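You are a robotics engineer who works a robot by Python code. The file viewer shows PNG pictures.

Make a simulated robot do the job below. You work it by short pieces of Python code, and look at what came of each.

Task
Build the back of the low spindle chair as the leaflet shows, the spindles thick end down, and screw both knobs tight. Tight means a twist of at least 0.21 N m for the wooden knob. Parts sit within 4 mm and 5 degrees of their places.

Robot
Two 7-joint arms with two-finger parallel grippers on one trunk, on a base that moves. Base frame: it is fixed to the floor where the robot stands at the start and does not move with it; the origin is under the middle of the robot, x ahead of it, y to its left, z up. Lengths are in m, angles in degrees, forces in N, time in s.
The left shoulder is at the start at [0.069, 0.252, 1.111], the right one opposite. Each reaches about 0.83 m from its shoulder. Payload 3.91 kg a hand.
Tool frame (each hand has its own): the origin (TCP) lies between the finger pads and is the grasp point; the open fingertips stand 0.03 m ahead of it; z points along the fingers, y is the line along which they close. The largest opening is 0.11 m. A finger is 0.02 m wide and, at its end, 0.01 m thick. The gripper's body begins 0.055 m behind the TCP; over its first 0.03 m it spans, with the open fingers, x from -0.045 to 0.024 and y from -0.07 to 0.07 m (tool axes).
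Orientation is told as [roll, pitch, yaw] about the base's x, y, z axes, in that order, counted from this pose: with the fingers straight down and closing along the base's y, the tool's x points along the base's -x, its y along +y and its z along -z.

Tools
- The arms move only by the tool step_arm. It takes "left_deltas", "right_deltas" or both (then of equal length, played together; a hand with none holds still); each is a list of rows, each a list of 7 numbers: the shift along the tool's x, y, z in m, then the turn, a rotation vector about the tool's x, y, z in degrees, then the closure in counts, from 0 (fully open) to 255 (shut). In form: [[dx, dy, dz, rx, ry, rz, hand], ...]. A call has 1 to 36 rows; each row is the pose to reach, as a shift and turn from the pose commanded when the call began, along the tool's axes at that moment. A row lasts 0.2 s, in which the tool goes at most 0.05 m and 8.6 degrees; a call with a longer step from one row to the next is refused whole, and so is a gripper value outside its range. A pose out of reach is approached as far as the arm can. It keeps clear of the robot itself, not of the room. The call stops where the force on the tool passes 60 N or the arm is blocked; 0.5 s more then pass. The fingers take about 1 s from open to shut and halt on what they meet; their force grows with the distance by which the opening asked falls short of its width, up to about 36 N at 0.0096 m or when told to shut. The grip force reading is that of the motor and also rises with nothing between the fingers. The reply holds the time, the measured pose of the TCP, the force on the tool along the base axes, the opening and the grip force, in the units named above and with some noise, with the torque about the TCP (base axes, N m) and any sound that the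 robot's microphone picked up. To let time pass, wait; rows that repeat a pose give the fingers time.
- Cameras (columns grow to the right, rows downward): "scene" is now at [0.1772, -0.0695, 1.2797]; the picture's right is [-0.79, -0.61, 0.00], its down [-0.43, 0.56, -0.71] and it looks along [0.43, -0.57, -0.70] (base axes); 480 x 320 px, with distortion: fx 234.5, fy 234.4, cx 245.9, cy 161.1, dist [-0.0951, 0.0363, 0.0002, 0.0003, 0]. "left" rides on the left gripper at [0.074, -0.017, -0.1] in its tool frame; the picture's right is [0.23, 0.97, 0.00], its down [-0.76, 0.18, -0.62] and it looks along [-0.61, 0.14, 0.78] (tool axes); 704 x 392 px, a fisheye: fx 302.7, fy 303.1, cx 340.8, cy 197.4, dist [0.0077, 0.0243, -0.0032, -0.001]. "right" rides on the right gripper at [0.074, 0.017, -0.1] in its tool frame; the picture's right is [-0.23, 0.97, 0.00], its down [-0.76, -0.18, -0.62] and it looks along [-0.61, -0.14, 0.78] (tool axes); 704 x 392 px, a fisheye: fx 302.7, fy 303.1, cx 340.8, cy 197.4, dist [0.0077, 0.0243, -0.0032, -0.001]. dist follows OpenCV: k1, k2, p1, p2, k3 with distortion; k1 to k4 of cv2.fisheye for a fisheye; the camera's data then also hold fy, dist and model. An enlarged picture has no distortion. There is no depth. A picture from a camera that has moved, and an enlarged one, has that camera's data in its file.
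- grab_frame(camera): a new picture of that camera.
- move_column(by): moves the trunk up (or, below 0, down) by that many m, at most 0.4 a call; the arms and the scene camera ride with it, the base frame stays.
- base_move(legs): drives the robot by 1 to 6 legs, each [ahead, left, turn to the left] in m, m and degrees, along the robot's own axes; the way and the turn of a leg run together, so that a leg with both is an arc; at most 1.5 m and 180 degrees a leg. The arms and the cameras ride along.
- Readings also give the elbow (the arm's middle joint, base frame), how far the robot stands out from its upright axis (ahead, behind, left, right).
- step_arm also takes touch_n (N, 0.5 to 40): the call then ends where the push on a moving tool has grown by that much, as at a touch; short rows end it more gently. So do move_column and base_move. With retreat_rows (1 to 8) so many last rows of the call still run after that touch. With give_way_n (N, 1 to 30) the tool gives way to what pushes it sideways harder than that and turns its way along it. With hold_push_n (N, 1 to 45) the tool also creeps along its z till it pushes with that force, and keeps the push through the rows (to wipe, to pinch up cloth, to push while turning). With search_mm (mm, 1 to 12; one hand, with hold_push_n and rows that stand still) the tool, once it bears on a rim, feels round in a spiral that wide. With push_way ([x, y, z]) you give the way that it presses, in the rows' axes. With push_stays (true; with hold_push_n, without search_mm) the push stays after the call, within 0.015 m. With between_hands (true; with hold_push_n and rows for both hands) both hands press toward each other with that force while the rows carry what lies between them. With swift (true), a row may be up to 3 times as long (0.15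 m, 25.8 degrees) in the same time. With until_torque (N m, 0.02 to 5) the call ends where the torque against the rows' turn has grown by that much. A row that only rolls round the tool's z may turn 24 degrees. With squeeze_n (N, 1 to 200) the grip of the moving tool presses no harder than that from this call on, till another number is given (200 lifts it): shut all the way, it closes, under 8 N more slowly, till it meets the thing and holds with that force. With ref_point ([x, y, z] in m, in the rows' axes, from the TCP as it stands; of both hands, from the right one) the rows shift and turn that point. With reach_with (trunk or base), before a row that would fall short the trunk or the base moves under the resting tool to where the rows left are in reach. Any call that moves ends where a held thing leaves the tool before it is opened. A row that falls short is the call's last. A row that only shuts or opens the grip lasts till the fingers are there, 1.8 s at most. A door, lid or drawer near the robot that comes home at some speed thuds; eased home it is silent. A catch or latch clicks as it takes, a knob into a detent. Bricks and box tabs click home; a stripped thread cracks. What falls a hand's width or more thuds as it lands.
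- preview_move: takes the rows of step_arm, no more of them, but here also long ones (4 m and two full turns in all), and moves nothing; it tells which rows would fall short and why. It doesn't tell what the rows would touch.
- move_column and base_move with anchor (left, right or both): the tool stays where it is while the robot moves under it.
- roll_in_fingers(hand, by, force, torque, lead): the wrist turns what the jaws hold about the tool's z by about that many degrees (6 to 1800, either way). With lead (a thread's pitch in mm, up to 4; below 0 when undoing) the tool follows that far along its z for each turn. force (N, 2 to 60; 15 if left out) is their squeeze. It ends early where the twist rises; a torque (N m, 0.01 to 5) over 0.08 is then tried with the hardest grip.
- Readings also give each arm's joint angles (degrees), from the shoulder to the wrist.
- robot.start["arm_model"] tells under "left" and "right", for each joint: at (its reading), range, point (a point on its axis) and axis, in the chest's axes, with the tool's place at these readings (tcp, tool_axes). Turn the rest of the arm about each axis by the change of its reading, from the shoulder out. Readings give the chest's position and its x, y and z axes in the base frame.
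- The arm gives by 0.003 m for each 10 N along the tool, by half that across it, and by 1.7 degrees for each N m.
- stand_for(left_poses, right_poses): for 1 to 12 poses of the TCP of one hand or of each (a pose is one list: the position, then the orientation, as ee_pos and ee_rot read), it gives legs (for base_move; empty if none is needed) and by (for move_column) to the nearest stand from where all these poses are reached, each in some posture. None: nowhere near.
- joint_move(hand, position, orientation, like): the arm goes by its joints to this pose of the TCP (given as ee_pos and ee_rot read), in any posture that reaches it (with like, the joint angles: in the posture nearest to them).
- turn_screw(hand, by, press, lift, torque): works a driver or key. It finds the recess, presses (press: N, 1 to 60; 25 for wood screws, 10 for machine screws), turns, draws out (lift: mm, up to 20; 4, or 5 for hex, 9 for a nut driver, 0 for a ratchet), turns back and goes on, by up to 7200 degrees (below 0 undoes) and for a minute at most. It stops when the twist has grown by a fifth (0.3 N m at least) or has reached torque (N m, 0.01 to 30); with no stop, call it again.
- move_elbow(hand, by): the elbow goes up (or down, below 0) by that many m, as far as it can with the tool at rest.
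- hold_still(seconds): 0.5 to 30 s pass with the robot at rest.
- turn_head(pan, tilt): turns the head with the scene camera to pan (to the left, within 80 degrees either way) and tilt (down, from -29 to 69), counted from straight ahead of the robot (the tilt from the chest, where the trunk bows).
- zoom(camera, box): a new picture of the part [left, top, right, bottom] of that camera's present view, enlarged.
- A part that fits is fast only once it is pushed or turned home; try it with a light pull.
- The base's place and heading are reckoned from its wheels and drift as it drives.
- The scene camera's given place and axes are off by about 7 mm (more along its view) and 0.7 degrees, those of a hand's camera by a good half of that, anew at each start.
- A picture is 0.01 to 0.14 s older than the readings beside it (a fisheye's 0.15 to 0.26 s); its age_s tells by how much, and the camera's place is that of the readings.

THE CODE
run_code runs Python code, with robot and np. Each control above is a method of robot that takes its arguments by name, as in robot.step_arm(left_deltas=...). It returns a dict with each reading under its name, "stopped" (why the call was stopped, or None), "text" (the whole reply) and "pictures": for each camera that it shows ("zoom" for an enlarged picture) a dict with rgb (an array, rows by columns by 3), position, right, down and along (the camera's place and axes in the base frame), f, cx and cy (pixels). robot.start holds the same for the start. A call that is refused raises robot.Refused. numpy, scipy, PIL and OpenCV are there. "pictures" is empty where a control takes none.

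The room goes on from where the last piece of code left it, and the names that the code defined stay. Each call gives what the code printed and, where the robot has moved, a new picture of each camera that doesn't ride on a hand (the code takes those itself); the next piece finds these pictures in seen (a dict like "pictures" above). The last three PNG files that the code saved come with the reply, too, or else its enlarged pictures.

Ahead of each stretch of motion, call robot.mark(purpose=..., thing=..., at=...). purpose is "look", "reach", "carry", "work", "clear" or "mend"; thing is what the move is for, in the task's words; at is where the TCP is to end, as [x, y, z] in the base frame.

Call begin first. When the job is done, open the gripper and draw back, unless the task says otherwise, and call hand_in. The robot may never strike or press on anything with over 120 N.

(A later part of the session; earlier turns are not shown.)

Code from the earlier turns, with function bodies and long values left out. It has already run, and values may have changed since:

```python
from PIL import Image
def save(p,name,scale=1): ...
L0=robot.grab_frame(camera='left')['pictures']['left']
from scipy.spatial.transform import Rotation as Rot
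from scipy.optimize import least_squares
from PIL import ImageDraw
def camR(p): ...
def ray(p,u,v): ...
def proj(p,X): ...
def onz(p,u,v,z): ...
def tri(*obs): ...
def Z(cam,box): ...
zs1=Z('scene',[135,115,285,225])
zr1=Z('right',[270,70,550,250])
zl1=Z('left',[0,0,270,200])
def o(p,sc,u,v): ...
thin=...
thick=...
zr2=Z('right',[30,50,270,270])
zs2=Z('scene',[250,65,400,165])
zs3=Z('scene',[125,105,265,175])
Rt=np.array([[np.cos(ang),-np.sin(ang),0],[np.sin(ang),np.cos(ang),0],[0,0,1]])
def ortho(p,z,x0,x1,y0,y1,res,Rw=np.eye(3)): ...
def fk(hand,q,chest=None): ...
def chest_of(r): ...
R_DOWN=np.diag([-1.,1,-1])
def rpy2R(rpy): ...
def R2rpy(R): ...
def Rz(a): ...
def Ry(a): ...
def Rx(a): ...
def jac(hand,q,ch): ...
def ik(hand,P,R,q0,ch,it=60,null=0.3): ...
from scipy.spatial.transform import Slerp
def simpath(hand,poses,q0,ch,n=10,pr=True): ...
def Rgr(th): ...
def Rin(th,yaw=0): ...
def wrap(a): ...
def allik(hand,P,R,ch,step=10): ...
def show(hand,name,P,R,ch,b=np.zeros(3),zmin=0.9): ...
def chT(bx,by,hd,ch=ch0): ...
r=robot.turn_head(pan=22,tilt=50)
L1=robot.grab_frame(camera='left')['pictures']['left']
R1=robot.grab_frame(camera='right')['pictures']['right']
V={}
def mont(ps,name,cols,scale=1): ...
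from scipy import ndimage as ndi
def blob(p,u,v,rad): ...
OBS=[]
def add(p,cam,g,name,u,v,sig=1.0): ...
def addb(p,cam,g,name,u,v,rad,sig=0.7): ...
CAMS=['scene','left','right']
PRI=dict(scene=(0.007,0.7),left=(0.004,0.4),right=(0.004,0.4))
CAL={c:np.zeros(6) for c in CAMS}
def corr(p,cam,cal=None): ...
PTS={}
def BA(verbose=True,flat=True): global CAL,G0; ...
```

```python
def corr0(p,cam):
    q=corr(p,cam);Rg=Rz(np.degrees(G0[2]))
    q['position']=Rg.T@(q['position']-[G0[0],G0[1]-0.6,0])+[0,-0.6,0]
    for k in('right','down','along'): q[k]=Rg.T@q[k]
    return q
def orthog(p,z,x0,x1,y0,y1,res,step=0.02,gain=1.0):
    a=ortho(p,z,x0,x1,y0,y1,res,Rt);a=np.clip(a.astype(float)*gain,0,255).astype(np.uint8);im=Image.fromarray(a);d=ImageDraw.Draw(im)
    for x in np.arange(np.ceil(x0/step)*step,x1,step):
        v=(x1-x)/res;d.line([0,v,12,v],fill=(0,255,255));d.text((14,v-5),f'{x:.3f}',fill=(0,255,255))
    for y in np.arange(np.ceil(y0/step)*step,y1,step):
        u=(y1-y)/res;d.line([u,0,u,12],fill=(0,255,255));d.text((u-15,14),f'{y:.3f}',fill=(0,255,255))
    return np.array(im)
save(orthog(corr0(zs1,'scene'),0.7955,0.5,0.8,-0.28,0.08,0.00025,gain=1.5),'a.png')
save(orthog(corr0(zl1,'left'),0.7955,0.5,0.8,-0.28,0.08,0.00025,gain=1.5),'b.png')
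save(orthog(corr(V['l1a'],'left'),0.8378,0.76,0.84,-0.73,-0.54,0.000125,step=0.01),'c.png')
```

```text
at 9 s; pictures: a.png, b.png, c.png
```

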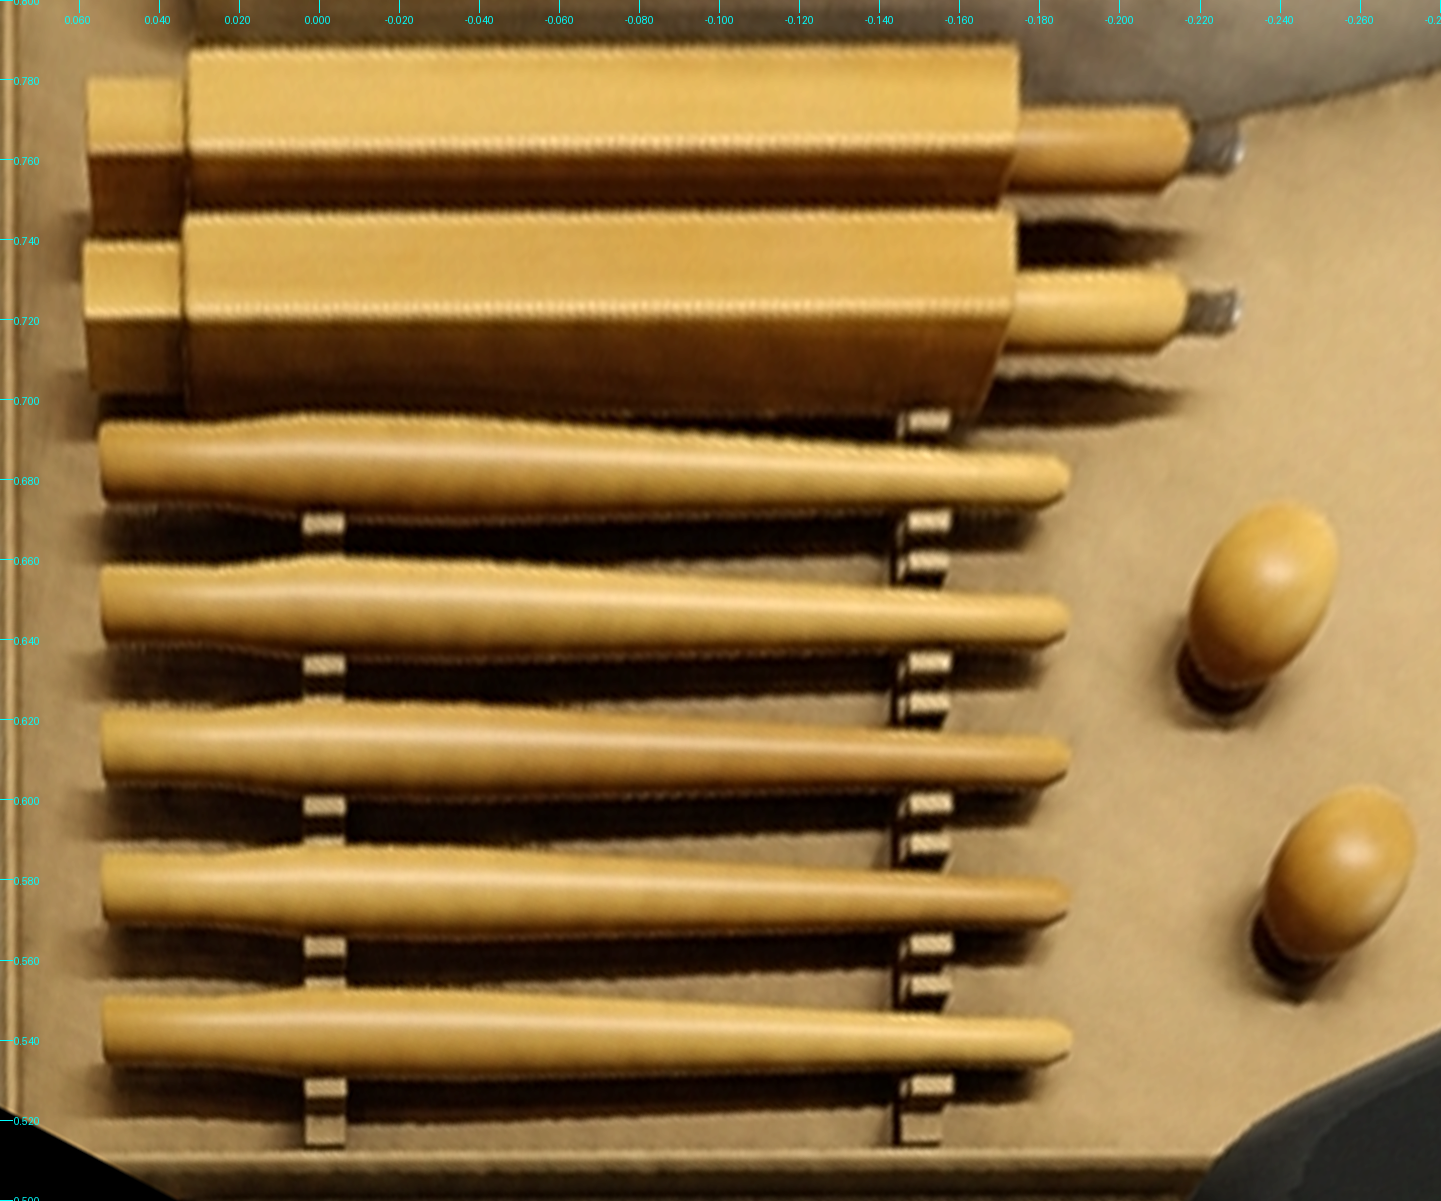

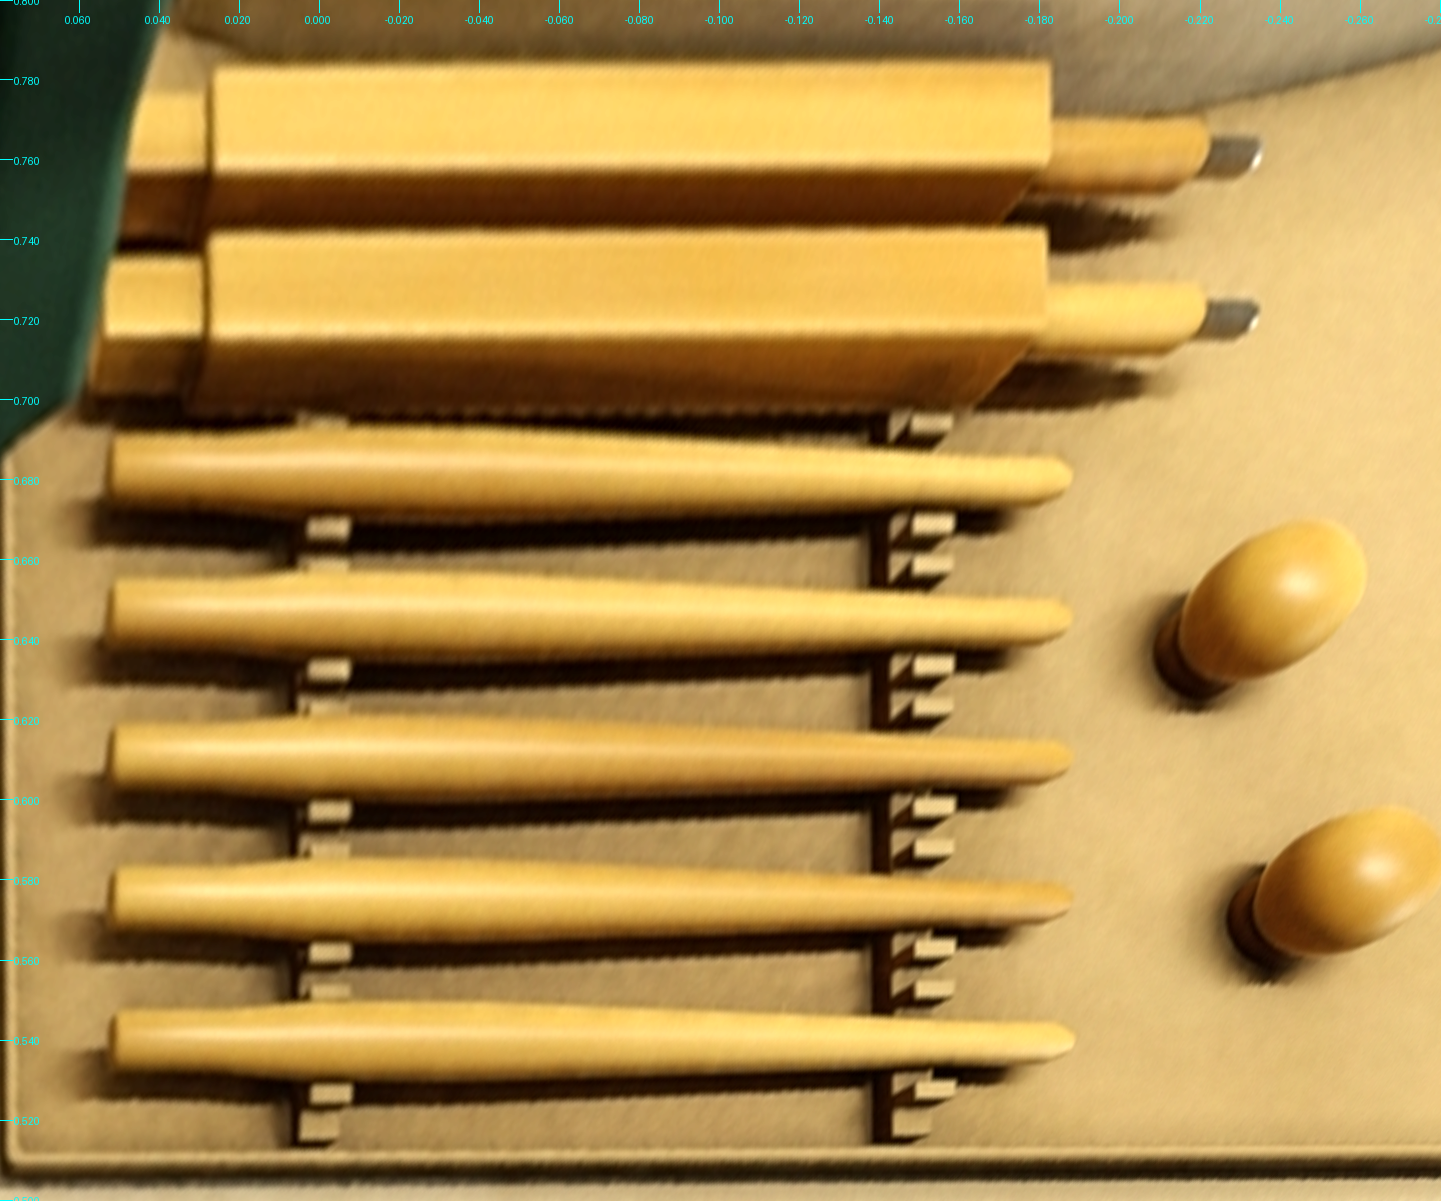

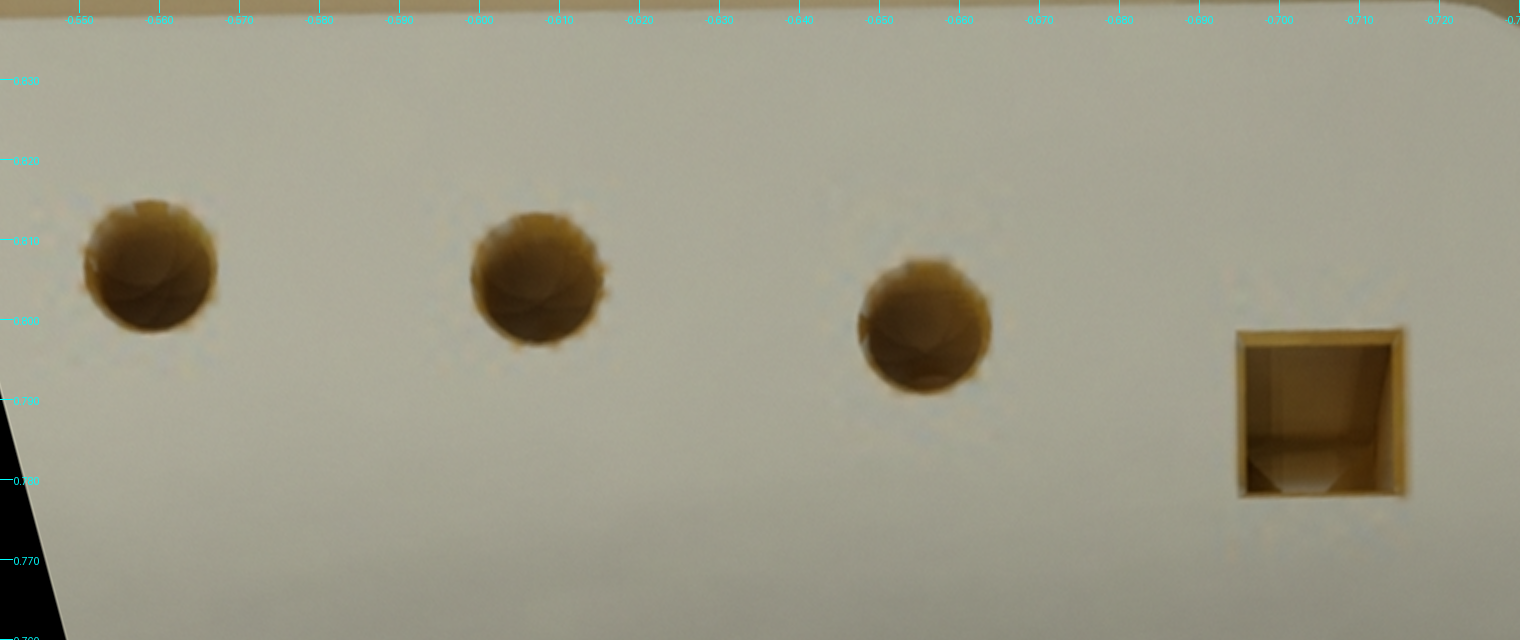

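```python
from scipy.interpolate import CubicSpline,PchipInterpolator
from scipy.spatial.transform import RotationSpline
LAST=r
def meas(hand,rr=None):
    rr=rr or LAST
    return Rt.T@np.array(rr[hand+'_ee_pos']),Rt.T@rpy2R(rr[hand+'_ee_rot'])
def chestT(rr=None):
    c,C=chest_of(rr or LAST);return Rt.T@c,Rt.T@C
CMD={h:meas(h) for h in('left','right')};GRIP={'left':0,'right':0}
def cnt(w): return float(np.clip(255*(1-w/0.11),0,255))
def path(start,wps,v=0.04,w=7.0,acc=3,blend=0.35,minrows=2):
    """rows (P,R) through waypoints with rounded corners and eased ends"""
    Ps=[np.array(start[0],float)]+[np.array(p[0],float) for p in wps];Rs=[start[1]]+[p[1] for p in wps]
    dP=[];dQ=[]
    L=[max(np.linalg.norm(Ps[i+1]-Ps[i])/v,np.degrees(Rot.from_matrix(Rs[i+1]@Rs[i].T).magnitude())/w,1e-3) for i in range(len(wps))]
    S=np.r_[0,np.cumsum(L)];sl=Slerp(S,Rot.from_matrix(Rs));Ps=np.array(Ps)
    def lin(s): return np.array([np.interp(s,S,Ps[:,k]) for k in range(3)]),sl(np.clip(s,0,S[-1]))
    def at(s):
        for i in range(1,len(S)-1):
            b=min(L[i-1],L[i])*blend
            if abs(s-S[i])<b:
                t=(s-S[i]+b)/(2*b);(p0,r0),(p1,r1),(p2,r2)=lin(S[i]-b),lin(S[i]),lin(S[i]+b)
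                ra=Slerp([0,1],Rot.concatenate([r0,r1]))(t);rb=Slerp([0,1],Rot.concatenate([r1,r2]))(t)
                return (1-t)**2*p0+2*t*(1-t)*p1+t*t*p2,Slerp([0,1],Rot.concatenate([ra,rb]))(t).as_matrix()
        p,r_=lin(s);return p,r_.as_matrix()
    n=minrows
    while True:
        k=np.arange(n);sp=np.minimum(1,np.minimum(k+1,n-k)/acc)
        if sp.sum()>=S[-1]: break
        n+=1
    return [at(s) for s in np.cumsum(sp)/sp.sum()*S[-1]]
def torows(start,poses,grips):
    P0,R0=start
    return [[*map(float,R0.T@(P-P0)),*map(float,Rot.from_matrix(R0.T@R).as_rotvec(degrees=True)),float(g)] for (P,R),g in zip(poses,grips)]
def brief(rr,hand='left'):
    P,R=meas(hand,rr)
    print(f"t={rr['t']} {hand} P={P} rpy={np.round(R2rpy(R),1)} F={np.round(Rt.T@np.array(rr[hand+'_wrist_force']),1)} T={np.round(Rt.T@np.array(rr[hand+'_ft_torque']),2)} w={rr[hand+'_gripper_width']} gf={rr[hand+'_gripper_force']} q={rr[hand+'_joint angles']} stopped={rr['stopped']}")
    known=('t:','left_','right_','trunk travel','robot x','stands out','chest ','head pan')
    ex=[l for l in rr['text'].split('\n') if not l.startswith(known)]
    if ex: print('   ',' | '.join(ex))
def run(hand,poses,grips=None,pr=True,**kw):
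    global LAST
    if grips is None: grips=[GRIP[hand]]*len(poses)
    rows=torows(CMD[hand],poses,grips)
    rr=robot.step_arm(**{hand+'_deltas':rows},**kw);LAST=rr;GRIP[hand]=grips[-1]
    if rr['stopped'] or 'hold_push_n' in kw or 'give_way_n' in kw: CMD[hand]=meas(hand,rr)
    else: CMD[hand]=poses[-1]
    if pr: brief(rr,hand)
    return rr
def ramp(hand,n,g,a=0.0,b=0.7):
    t=np.clip(((np.arange(n)+1)/n-a)/(b-a),0,1);return list(GRIP[hand]+(g-GRIP[hand])*t)
def prev(hand,poses,start=None):
    rr=robot.preview_move(**{hand+'_deltas':torows(CMD[hand],poses,[GRIP[hand]]*len(poses))});print(rr['text'])
def mark(purpose,thing,P): robot.mark(purpose=purpose,thing=thing,at=[float(x) for x in Rt@np.array(P,float)])
TH=30
def grasp_pose(c,zoff=0.0196,th=TH,yaw=0):
    R=Rz(yaw)@Rgr(th);return np.array(c,float)-R[:,2]*zoff,R
G1=grasp_pose([0.540,-0.027,0.797])
pre=(G1[0]+[0,-0.02,0.085],G1[1])
ps=path(CMD['left'],[((0.60,-0.25,1.02),Slerp([0,1],Rot.from_matrix([CMD['left'][1],G1[1]]))(0.7).as_matrix()),pre])
print(len(ps),G1[0]);prev('left',ps)
ch=chestT();q=simpath('left',[(str(i),P,R) for i,(P,R) in enumerate(ps)],LAST['left_joint angles'],ch,n=1)
```

```text
19 [ 0.54   -0.0368  0.814 ]
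left hand would fall short: row 14, 15, 16, 17, 18, 19 (row 14: joint 1, 6 at its end (1 is at the shoulder); short by 0.02 m and 2.0 degrees; another posture of the arm reaches the last pose; with reach_with the robot looks for a place from which the rows are in reach)
0        [ 129    9  -74   87   99 -108   78] err 0 0 min|j6| 108 elbow [ 0.64 -0.37  1.18]
1        [ 133   14  -80   91  105 -105   75] err 0 0 min|j6| 105 elbow [ 0.64 -0.34  1.19]
2        [ 135   20  -84   97  109 -103   70] err 0 0 min|j6| 103 elbow [ 0.64 -0.3   1.2 ]
3        [ 137   26  -87  103  112 -102   64] err 0 0 min|j6| 102 elbow [ 0.63 -0.27  1.21]
4        [ 139   32  -90  109  114 -102   58] err 0 0 min|j6| 102 elbow [ 0.62 -0.24  1.21]
5        [ 141   38  -92  113  114 -103   52] err 0 0 min|j6| 103 elbow [ 0.61 -0.21  1.21]
6        [ 143   43  -95  118  114 -104   45] err 0 0 min|j6| 104 elbow [ 0.59 -0.18  1.21]
7        [ 144   49  -97  122  114 -105   37] err 0 0 min|j6| 105 elbow [ 0.57 -0.15  1.21]
8        [ 145   55  -99  125  112 -108   30] err 0 0 min|j6| 108 elbow [ 0.55 -0.12  1.2 ]
9        [ 147   61 -101  129  110 -110   21] err 0 0 min|j6| 110 elbow [ 0.53 -0.09  1.19]
10       [ 147   68 -103  131  106 -113   12] err 0 0 min|j6| 113 elbow [ 0.5  -0.07  1.18]
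11       [ 148   75 -105  134  101 -115    3] err 2 1 min|j6| 115 elbow [ 0.47 -0.05  1.16]
12       [ 147   82 -106  136   94 -115   -7] err 8 3 min|j6| 115 elbow [ 0.44 -0.03  1.14]
13       [ 142   89 -104  138   87 -115  -17] err 11 3 min|j6| 115 elbow [ 0.41 -0.02  1.12]
14       [ 133   96  -99  139   79 -115  -28] err 5 2 min|j6| 115 elbow [ 0.37 -0.01  1.1 ]
15       [ 124  102  -95  139   71 -112  -39] err 0 0 min|j6| 112 elbow [ 0.33 -0.01  1.1 ]
16       [ 117  108  -94  138   65 -105  -48] err 0 0 min|j6| 105 elbow [ 0.3  -0.01  1.11]
17       [111 111 -92 137  61 -99 -52] err 0 0 min|j6| 99 elbow [ 0.28 -0.01  1.12]
18       [107 113 -91 137  59 -95 -54] err 0 0 min|j6| 95 elbow [ 0.28 -0.01  1.13]
at 9 s; pictures: scene
```

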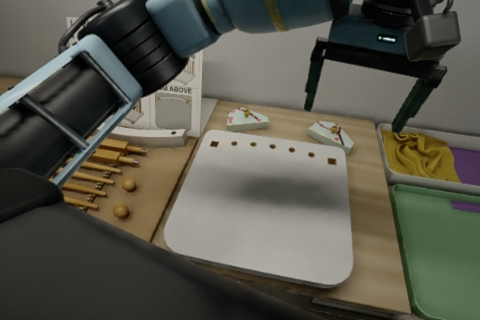

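```python
ch=chestT()
for dz in (0.06,0.11):
    c2=(ch[0]+[0,0,dz],ch[1]);print(dz)
    for n,P,R in [('pre',*pre),('g1',*G1),('p2',(0.753,-0.037,0.82),Rgr(30)),('h5',(0.782,-0.657,0.91),Rin(30)),('h1',(0.78,-0.46,0.91),Rin(30)),('hpL',(0.768,-0.41,0.91),Rin(30)),('hpR',(0.77,-0.707,0.91),Rin(30)),
      ('rail+',(0.79,-0.14,0.82),Rz(90)@R_DOWN),('rail-',(0.79,-0.14,0.82),Rz(-90)@R_DOWN),('put+',(0.806,-0.56,1.15),Rz(90)@R_DOWN),('put-',(0.806,-0.56,1.15),Rz(-90)@R_DOWN),('kR',(0.788,-0.705,1.13),R_DOWN),('kL',(0.785,-0.41,1.13),R_DOWN),('k1',(0.576,-0.25,0.815),R_DOWN)]:
        show('left',n,P,R,c2)
c2=(ch[0]+[0,0,0.11],ch[1])
st=(CMD['left'][0]+[0,0,0.11],CMD['left'][1])
ps=path(st,[((0.62,-0.25,1.0),Slerp([0,1],Rot.from_matrix([CMD['left'][1],G1[1]]))(0.7).as_matrix()),pre])
q=simpath('left',[(str(i),P,R) for i,(P,R) in enumerate(ps)],LAST['left_joint angles'],c2,n=1)
```

```text
0.06
pre     n=51 | m11 [ -30   61   47  133   42 -104  -63] el[ 0.26 -0.02  1.08] | m11 [ -30   61   47  133 -138  104  117] el[ 0.26 -0.02  1.08]
g1      n=52 | m21 [-27  61  30 123  34 -90 -61] el[ 0.26 -0.03  1.07] | m21 [ -37   68   35  123 -142   85  126] el[ 0.28 -0.01  1.1 ]
p2      n=58 | m38 [ 108   72 -109   84   61  -75  -56] el[ 0.49 -0.06  1.14] | m38 [ 108   72 -109   84 -119   75  124] el[ 0.49 -0.06  1.14]
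h5      n=21 | m29 [ 118    6 -118   98   27  -86  120] el[ 0.65 -0.39  1.15] | m17 [ 124    2 -126   98 -147   82  -53] el[ 0.65 -0.41  1.18]
h1      n=12 | m21 [ 56  36 -48 123  -8 -83  64] el[ 0.49 -0.19  0.93] | m0 [ 135   28 -144  123 -164   77  -44] el[ 0.63 -0.25  1.23]
hpL     n=12 | m16 [ 43  38 -34 128  -7 -78  56] el[ 0.44 -0.16  0.91]
hpR     n=24 | m23 [ 107    2 -106   90   20  -92  109] el[ 0.64 -0.41  1.1 ] | m17 [ 120   -4 -120   90 -147   85  -57] el[ 0.64 -0.44  1.16]
rail+   n=67 | m44 [ 96  68 -87  78  85 -71 110] el[ 0.51 -0.07  1.11] | m44 [ 96  68 -87  78 -95  71 -70] el[ 0.51 -0.07  1.11]
rail-   n=67 | m44 [ 96  68 -87  78  85 -71 -70] el[ 0.51 -0.07  1.11] | m44 [ 96  68 -87  78 -95  71 110] el[ 0.51 -0.07  1.11]
put+    n=16 | m21 [ 149   17 -112   69  122  -90  146] el[ 0.61 -0.32  1.33] | m21 [ 149   17 -112   69  -58   90  -34] el[ 0.61 -0.32  1.33]
put-    n=16 | m21 [ 149   17 -112   69  122  -90  -34] el[ 0.61 -0.32  1.33] | m21 [ 149   17 -112   69  -58   90  146] el[ 0.61 -0.32  1.33]
kR      n=20 | m17 [138  -6 -98  45 111 -96  60] el[ 0.61 -0.45  1.28] | m17 [ 138   -6  -98   45  -69   96 -120] el[ 0.61 -0.45  1.28]
kL      n=22 | m21 [ 147   43 -105   90  110  -94   55] el[ 0.59 -0.18  1.29] | m21 [ 147   43 -105   90  -70   94 -125] el[ 0.59 -0.18  1.29]
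k1      n=32 | m13 [  10   50    5  131   50 -102   38] el[ 0.32 -0.08  0.96] | m13 [  10   50    5  131 -130  102 -142] el[ 0.32 -0.08  0.96]
0.11
pre     n=63 | m15 [-26  61  35 129  36 -98 -61] el[ 0.26 -0.03  1.12] | m15 [ -26   61   35  129 -144   98  119] el[ 0.26 -0.03  1.12]
g1      n=52 | m27 [-20  61  18 117  29 -85 -58] el[ 0.27 -0.03  1.1 ] | m21 [  24   95  -50  117 -139   65  151] el[ 0.39 -0.01  1.22]
p2      n=64 | m44 [  96   68 -102   78   58  -71  -55] el[ 0.5  -0.07  1.16] | m42 [  96   68 -102   78 -122   71  125] el[ 0.5  -0.07  1.16]
h5      n=27 | m29 [ 65   6 -62  92 -22 -84  71] el[ 0.52 -0.37  0.96] | m18 [  53   -2  -48   92  146   77 -122] el[ 0.47 -0.4   0.93]
h1      n=16 | m27 [ 35  16 -25 117 -20 -68  41] el[ 0.39 -0.27  0.9 ] | m4 [  35   16  -25  117  160   68 -139] el[ 0.39 -0.27  0.9 ]
hpL     n=14 | m22 [ 30  22 -20 122 -15 -66  40] el[ 0.37 -0.23  0.91]
hpR     n=27 | m25 [ 83   2 -85  85  -6 -90  90] el[ 0.58 -0.4   1.02] | m16 [  59   -7  -55   85  147   80 -116] el[ 0.48 -0.43  0.94]
rail+   n=63 | m49 [ 89  64 -84  72  84 -66 108] el[ 0.51 -0.08  1.14] | m49 [ 89  64 -84  72 -96  66 -72] el[ 0.51 -0.08  1.14]
rail-   n=63 | m49 [ 89  64 -84  72  84 -66 -72] el[ 0.51 -0.08  1.14] | m49 [ 89  64 -84  72 -96  66 108] el[ 0.51 -0.08  1.14]
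put+    n=18 | m24 [ 146   18 -114   74  119  -84  148] el[ 0.62 -0.31  1.36] | m25 [ 140   20 -104   74  -69   90  -29] el[ 0.63 -0.31  1.33]
put-    n=18 | m25 [ 140   20 -104   74  111  -90  -29] el[ 0.63 -0.31  1.33] | m24 [ 146   18 -114   74  -61   84  148] el[ 0.62 -0.31  1.36]
kR      n=22 | m20 [131  -3 -94  51 102 -95  64] el[ 0.63 -0.44  1.29] | m20 [ 131   -3  -94   51  -78   95 -116] el[ 0.63 -0.44  1.29]
kL      n=24 | m25 [ 142   44 -105   94  106  -90   57] el[ 0.59 -0.17  1.31] | m25 [ 142   44 -105   94  -74   90 -123] el[ 0.59 -0.17  1.31]
k1      n=39 | m19 [  9  48  -1 125  44 -95  36] el[ 0.31 -0.09  1.  ] | m19 [   9   48   -1  125 -136   95 -144] el[ 0.31 -0.09  1.  ]
0        [ 128    9  -74   87   99 -108   78] err 0 0 min|j6| 108 elbow [ 0.65 -0.37  1.28]
1        [ 132   14  -80   91  104 -104   75] err 0 0 min|j6| 104 elbow [ 0.64 -0.34  1.3 ]
2        [ 133   20  -85   97  107 -101   71] err 0 0 min|j6| 101 elbow [ 0.64 -0.31  1.3 ]
3        [ 134   25  -88  103  108 -100   65] err 0 0 min|j6| 100 elbow [ 0.64 -0.28  1.3 ]
4        [135  31 -91 108 108 -99  60] err 0 0 min|j6| 99 elbow [ 0.63 -0.25  1.3 ]
5        [135  36 -94 113 108 -98  54] err 0 0 min|j6| 98 elbow [ 0.62 -0.22  1.3 ]
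6        [135  41 -97 117 106 -98  48] err 0 0 min|j6| 98 elbow [ 0.61 -0.19  1.29]
7        [ 135   46 -100  121  104  -98   42] err 0 0 min|j6| 98 elbow [ 0.6  -0.16  1.28]
8        [ 135   51 -103  124  101  -99   35] err 0 0 min|j6| 99 elbow [ 0.58 -0.14  1.28]
9        [ 134   57 -105  127   97  -99   27] err 0 0 min|j6| 99 elbow [ 0.56 -0.11  1.27]
10       [ 133   62 -108  129   93 -100   19] err 0 0 min|j6| 100 elbow [ 0.54 -0.09  1.26]
11       [ 132   68 -109  131   87 -101   11] err 0 0 min|j6| 101 elbow [ 0.52 -0.07  1.24]
12       [ 129   74 -110  132   81 -102    3] err 0 0 min|j6| 102 elbow [ 0.49 -0.05  1.23]
13       [ 126   80 -111  133   75 -102   -5] err 0 0 min|j6| 102 elbow [ 0.46 -0.04  1.22]
14       [ 122   86 -110  134   69 -100  -14] err 0 0 min|j6| 100 elbow [ 0.43 -0.02  1.21]
15       [ 117   91 -109  134   62  -98  -22] err 0 0 min|j6| 98 elbow [ 0.4  -0.01  1.21]
16       [ 111   96 -108  133   56  -93  -30] err 0 0 min|j6| 93 elbow [ 0.37 -0.01  1.21]
17       [ 105  100 -108  132   51  -88  -36] err 0 0 min|j6| 88 elbow [ 0.34 -0.01  1.22]
18       [ 101  103 -107  130   48  -83  -40] err 0 0 min|j6| 83 elbow [ 0.33 -0.    1.23]
19       [  98  103 -106  129   46  -81  -41] err 0 0 min|j6| 81 elbow [ 0.33 -0.    1.23]
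at 9 s; pictures: none, as the robot has not moved
```

```python
mark('reach','spindle',CMD['left'][0]+[0,0,0.11])
LAST=robot.move_column(by=0.11);print(LAST['text'])
CMD={h:meas(h) for h in('left','right')}
def zoomat(cam,X,half=30,base=None):
    """zoom centred on the table-frame point X"""
    b=base or robot.grab_frame(camera=cam)['pictures'][cam]
    u,v=proj(corr(b,cam),Rt@np.array(X,float))[0];H,W=b['rgb'].shape[:2]
    hx,hy=(half*1.5,half) if cam=='scene' else (half,half)
    box=[max(0,u-hx),max(0,v-hy),min(W,u+hx),min(H,v+hy)]
    if box[3]-box[1]<12: box[1],box[3]=(0,12) if v<H/2 else (H-12,H)
    return Z(cam,[int(round(x)) for x in box])
def T(n): return Rt.T@PTS[n]
def autoholes(p,cam,names,sig=0.7):
    q=corr(p,cam);H,W=p['rgb'].shape[:2]
    for n in names:
        u,v=proj(q,PTS[n])[0];rr=0.0165 if n[0]=='p' else 0.0125
        e=np.abs(proj(q,PTS[n]+np.array([[rr*np.cos(a),rr*np.sin(a),0] for a in np.arange(0,6.3,0.4)]))-[u,v]).max()*1.1
        if not(e*0.8<u<W-e*0.8 and e*0.8<v<H-e*0.8): continue
        a,b,k=blob(p,u,v,e);add(p,cam,1,n,a,b,sig*max(1,e/40));print(cam,n,np.round([a-u,b-v],1),k)
HN=['pL','h1','h2','h3','h4','h5','pR']
zz=[]
for cam,X,half in(('scene',T('h1'),27),('scene',T('h5'),27),('left',T('h3'),95),('right',T('h5'),24),('right',T('h1'),22)):
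    p=zoomat(cam,X,half);zz.append(p);print(p['f'])
mont(zz,'a.png',3,0.75)
ps=path(CMD['left'],[((0.62,-0.25,1.0),Slerp([0,1],Rot.from_matrix([CMD['left'][1],G1[1]]))(0.7).as_matrix()),pre])
prev('left',ps)
```

```text
t: 10.5
left_ee_pos: [0.3312, -0.8928, 1.1943]
left_ee_rot: [-0.2, 0.1, -34.6]
left_wrist_force: [-0.5, -0.3, 0.6]
left_ft_torque: [0.0, -0.04, 0.03]
left_gripper_width: 0.1103
left_gripper_force: 0.1
left_joint angles: [107.0, 2.7, -64.8, 74.5, 85.4, -114.9, 71.5]
left_elbow: [0.3784, -0.6178, 1.258]
right_ee_pos: [-0.0653, -1.1344, 1.1942]
right_ee_rot: [0.0, 0.0, -34.6]
right_wrist_force: [-1.0, -0.2, 0.5]
right_ft_torque: [0.03, -0.01, 0.0]
right_gripper_width: 0.11
right_gripper_force: 0.1
right_joint angles: [37.5, 112.4, -6.4, 123.5, 117.1, -92.8, 28.4]
right_elbow: [-0.3683, -1.0721, 1.3543]
trunk travel left (down, up): [-0.485, 0.029]
robot x, y, heading: [-0.0533, -0.6103, -35.0]
stands out: [0.527, 0.28, 0.32, 0.639]
chest position: [-0.0462, -0.6136, 1.2353]
chest axes: [[0.7959, -0.5506, -0.2519], [0.569, 0.8224, -0.0001], [0.2072, -0.1432, 0.9678]]
head pan, tilt: [22.0, 50.0]
1382.9
1358.0
927.4
2200.7
1496.4
every row is in reach
at 10 s; pictures: scene, a.png
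```

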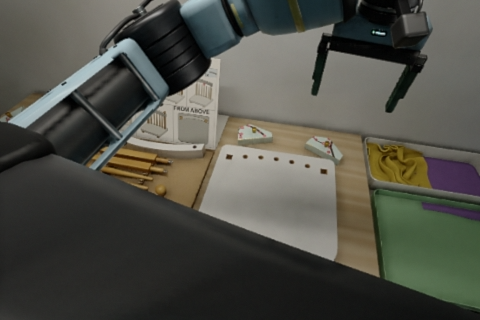

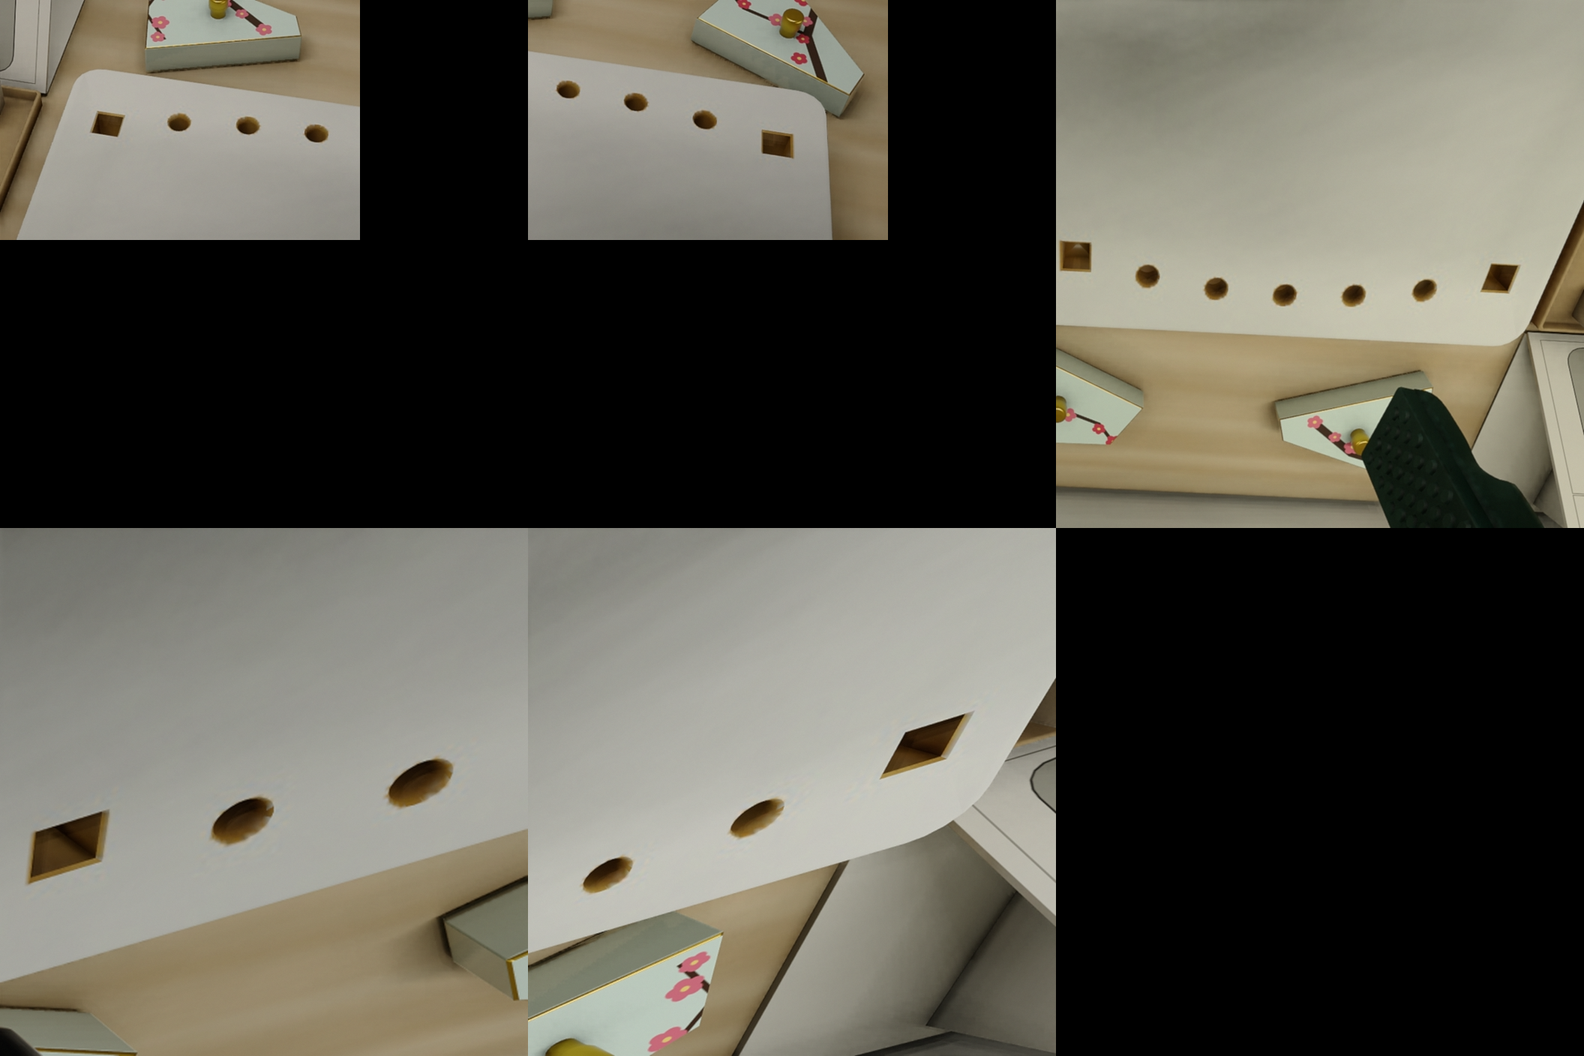

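```python
for p,c in zip(zz,['scene','scene','left','right','right']): autoholes(p,c,HN)
BA()
G1=grasp_pose([T('t1')[0],-0.027,T('t1')[2]+0.002])
pre=(G1[0]+[0,-0.02,0.085],G1[1])
ps=path(CMD['left'],[((0.62,-0.25,1.0),Slerp([0,1],Rot.from_matrix([CMD['left'][1],G1[1]]))(0.7).as_matrix()),pre])
mark('reach','spindle',G1[0])
rr=run('left',ps,ramp('left',len(ps),cnt(0.027)))
print(rr['pictures'].keys(),pre[0],R2rpy(pre[1]),rr['left_elbow'],rr['chest position'])
L2=robot.grab_frame(camera='left')['pictures']['left'];save(L2,'l.png',2)
```

```text
scene pL [0.9 0.9] 1068
scene h1 [1.  0.9] 562
scene h2 [0.9 0.7] 569
scene h3 [1. 1.] 591
scene h3 [0.5 1.3] 564
scene h4 [0.2 1.4] 588
scene h5 [0.3 1.5] 611
scene pR [0.4 1.6] 1321
left pL [-3.7 -4.6] 1404
left h1 [-3.2 -4.3] 711
left h2 [-3.2 -3.9] 711
left h3 [-3.  -3.8] 721
left h4 [-3.  -3.6] 733
left h5 [-2.8 -3.4] 760
right h4 [-3.4 21.5] 3576
right h5 [-2.4 20.3] 3367
right pR [-1.3 19.5] 6589
right pL [-6.8 19.6] 4398
right h1 [-4.7 17.6] 2046
right h2 [-3.8 16.8] 1884
cost 126.50126235240519 254 G0 [-0.0002  0.0005  0.0005]
scene [ 1.  10.7 -5. ] [-0.43 -0.09  0.29] sd [1.5 2.4 2.5] [0.07 0.08 0.16]
left [-2.  -6.2 -0.5] [-0.83  0.01 -0.21] sd [1.3 2.4 2.5] [0.13 0.13 0.16]
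right [ 1.1 19.  -0.7] [ 0.91 -0.53 -0.13] sd [1.5 3.2 2.6] [0.2  0.13 0.15]
b1 [0.5368 0.0555 0.8028] [3.3 3.3 5.6]
b2 [0.5717 0.0557 0.8033] [3.8 3.5 5.9]
b3 [0.604  0.0554 0.8061] [4.3 3.7 6.2]
b4 [0.6386 0.0556 0.8069] [4.9 3.9 6.5]
b5 [0.6744 0.0555 0.8071] [5.6 4.2 6.8]
h1 [ 0.7963 -0.4632  0.8388] [1.5 1.9 3.3]
h2 [ 0.8034 -0.5115  0.8387] [1.5 1.9 3.3]
h3 [ 0.8063 -0.5597  0.8386] [1.5 1.8 3.3]
h4 [ 0.8047 -0.6082  0.8386] [1.5 1.8 3.3]
h5 [ 0.7985 -0.6568  0.8387] [1.5 1.7 3.3]
k1 [ 0.5762 -0.2502  0.7996] [1.4 1.9 3.5]
k2 [ 0.6444 -0.2313  0.8003] [1.5 2.  3.4]
pL [ 0.7844 -0.414   0.8387] [1.5 2.  3.3]
pR [ 0.7877 -0.7064  0.8387] [1.5 1.7 3.3]
rL [0.8101 0.0059 0.8294] [2.3 3.1 3.4]
rR [ 0.8117 -0.2854  0.8275] [1.8 2.3 3.4]
st1 [ 0.7137 -0.2245  0.8026] [1.7 2.2 3.4]
st2 [ 0.7533 -0.2252  0.8029] [1.8 2.3 3.4]
t1 [ 0.5397 -0.1859  0.7923] [1.6 2.  3.5]
t2 [ 0.5751 -0.1856  0.7927] [1.6 2.1 3.5]
t3 [ 0.6098 -0.1857  0.7936] [1.6 2.1 3.5]
t4 [ 0.6447 -0.1858  0.794 ] [1.7 2.2 3.5]
t5 [ 0.68   -0.1857  0.7943] [1.7 2.2 3.5]
[('right', 0, 'st2', array([0.5, 2.4])), ('right', 1, 'pR', array([0.5, 7.1])), ('right', 1, 'h5', array([0.5, 7.7])), ('right', 1, 'h4', array([0.3, 8. ])), ('right', 1, 'h3', array([0.7, 3.9])), ('right', 1, 'h2', array([0.5, 3.8])), ('right', 1, 'h1', array([0.6, 3.5])), ('right', 1, 'pL', array([0.3, 2.9])), ('left', 1, 'k1', array([0.3, 3.2])), ('left', 1, 'pL', array([5.9, 2.7])), ('left', 1, 'h1', array([4.8, 2.3])), ('left', 1, 'h2', array([4. , 1.7])), ('left', 1, 'h3', array([4.3, 1.7])), ('left', 1, 'h4', array([3.9, 1.2])), ('left', 1, 'h5', array([3.4, 0.8]))]
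t=15.1 left P=[ 0.538  -0.0558  0.9   ] rpy=[  0.2  30.1 -89.8] F=[-0.2  0.9  0.5] T=[-0.   -0.01  0.  ] w=0.0269 gf=0.0 q=[90.9, 96.9, -110.7, 123.8, 48.2, -82.4, -41.3] stopped=None
    left joints allow a turn about the tool's z of: [130.0, -210.0]
dict_keys([]) [ 0.5397 -0.0568  0.8963] [  0.  30. -90.] [0.2886, -0.1336, 1.2191] [-0.0462, -0.6142, 1.2343]
at 15 s; pictures: scene, l.png
```

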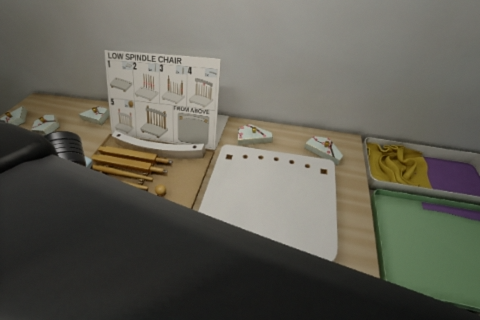

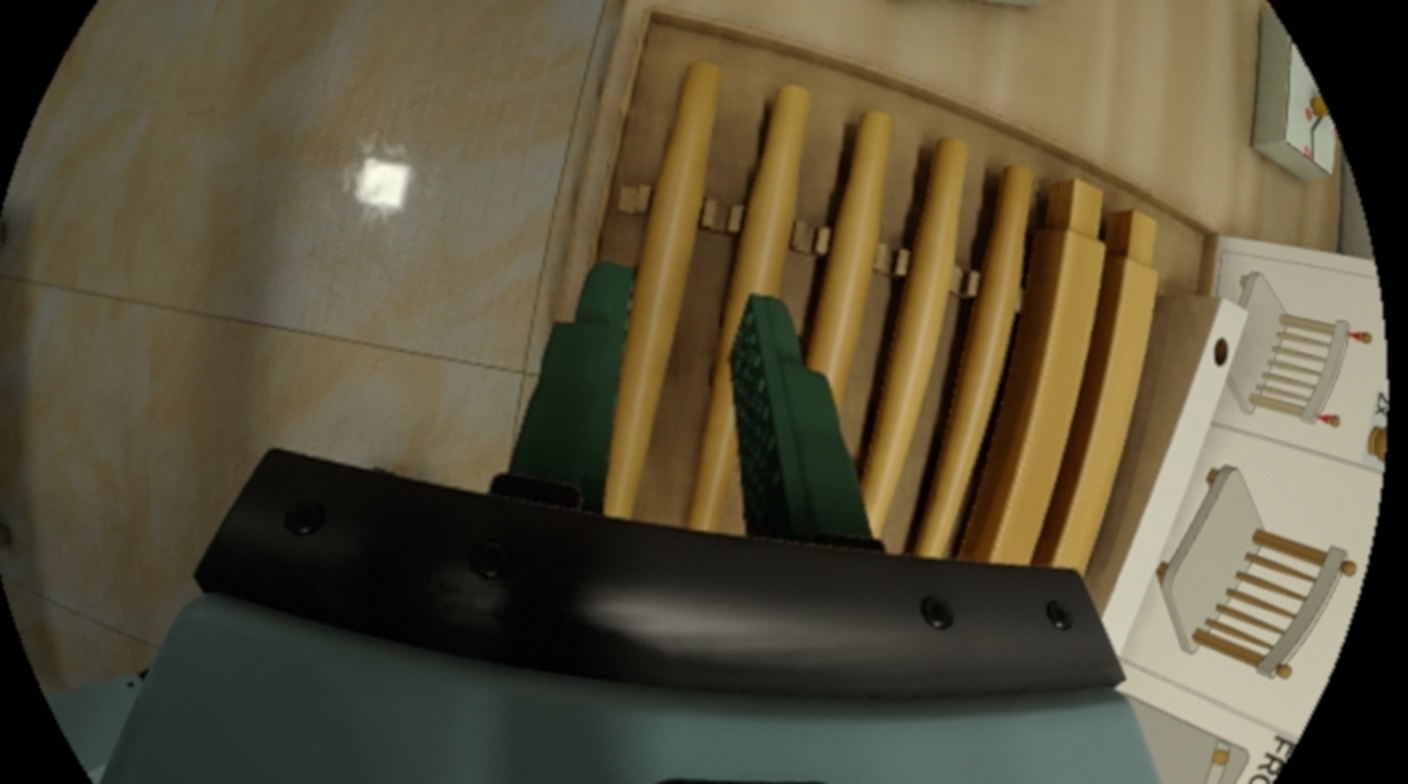

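```python
for i in range(3):
    g=robot.grab_frame(camera='left');p=g['pictures']['left'];print(g.keys(),p['position'],p['right'],p['along'])
def rel(p,rr,hand='left'):
    P=np.array(rr[hand+'_ee_pos']);R=rpy2R(rr[hand+'_ee_rot']);return R.T@(p['position']-P),R.T@camR(p).T
for p,rr_ in((L0,robot.start),(L1,r),(L2,LAST)):
    t_,R_=rel(p,rr_);print(t_,R_.T.ravel())
    P,Rm,_,_=fk('left',rr_['left_joint angles'],chest_of(rr_));print('  fk',Rm.T@(p['position']-P),(Rm.T@camR(p).T).T.ravel())
V['l2a']=Z('left',[280,10,440,200]);V['l2b']=Z('left',[420,50,630,220])
save(V['l2a'],'a.png',2);save(V['l2b'],'b.png',2)
```

```text
dict_keys(['stopped', 'text', 'taken', 'pictures']) [ 0.4531 -0.2607  1.0227] [ 0.9651 -0.2336  0.1182] [ 0.0761 -0.1816 -0.9805]
dict_keys(['stopped', 'text', 'taken', 'pictures']) [ 0.4531 -0.2607  1.0227] [ 0.9651 -0.2336  0.1182] [ 0.0761 -0.1816 -0.9805]
dict_keys(['stopped', 'text', 'taken', 'pictures']) [ 0.4531 -0.2607  1.0227] [ 0.9651 -0.2336  0.1182] [ 0.0761 -0.1816 -0.9805]
[ 0.0732 -0.0199 -0.0997] [ 0.227   0.9739 -0.0009 -0.7613  0.1769 -0.6238 -0.6073  0.1422  0.7816]
  fk [ 0.0732 -0.0179 -0.1002] [ 0.228   0.9737  0.002  -0.7609  0.1795 -0.6235 -0.6074  0.1406  0.7818]
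[ 0.0721 -0.0172 -0.1015] [ 0.2299  0.9732 -0.0005 -0.7625  0.1797 -0.6215 -0.6047  0.1433  0.7834]
  fk [ 0.0718 -0.0161 -0.1019] [ 0.2289  0.9734  0.0011 -0.7614  0.1797 -0.6228 -0.6065  0.1418  0.7822]
[ 0.0711 -0.0168 -0.1007] [ 0.226   0.9741 -0.0022 -0.7621  0.1754 -0.6232 -0.6067  0.1425  0.7821]
  fk [ 0.0727 -0.017  -0.1004] [ 0.2267  0.9739 -0.002  -0.7622  0.1762 -0.6228 -0.6062  0.1427  0.7824]
at 15 s; pictures: a.png, b.png
```

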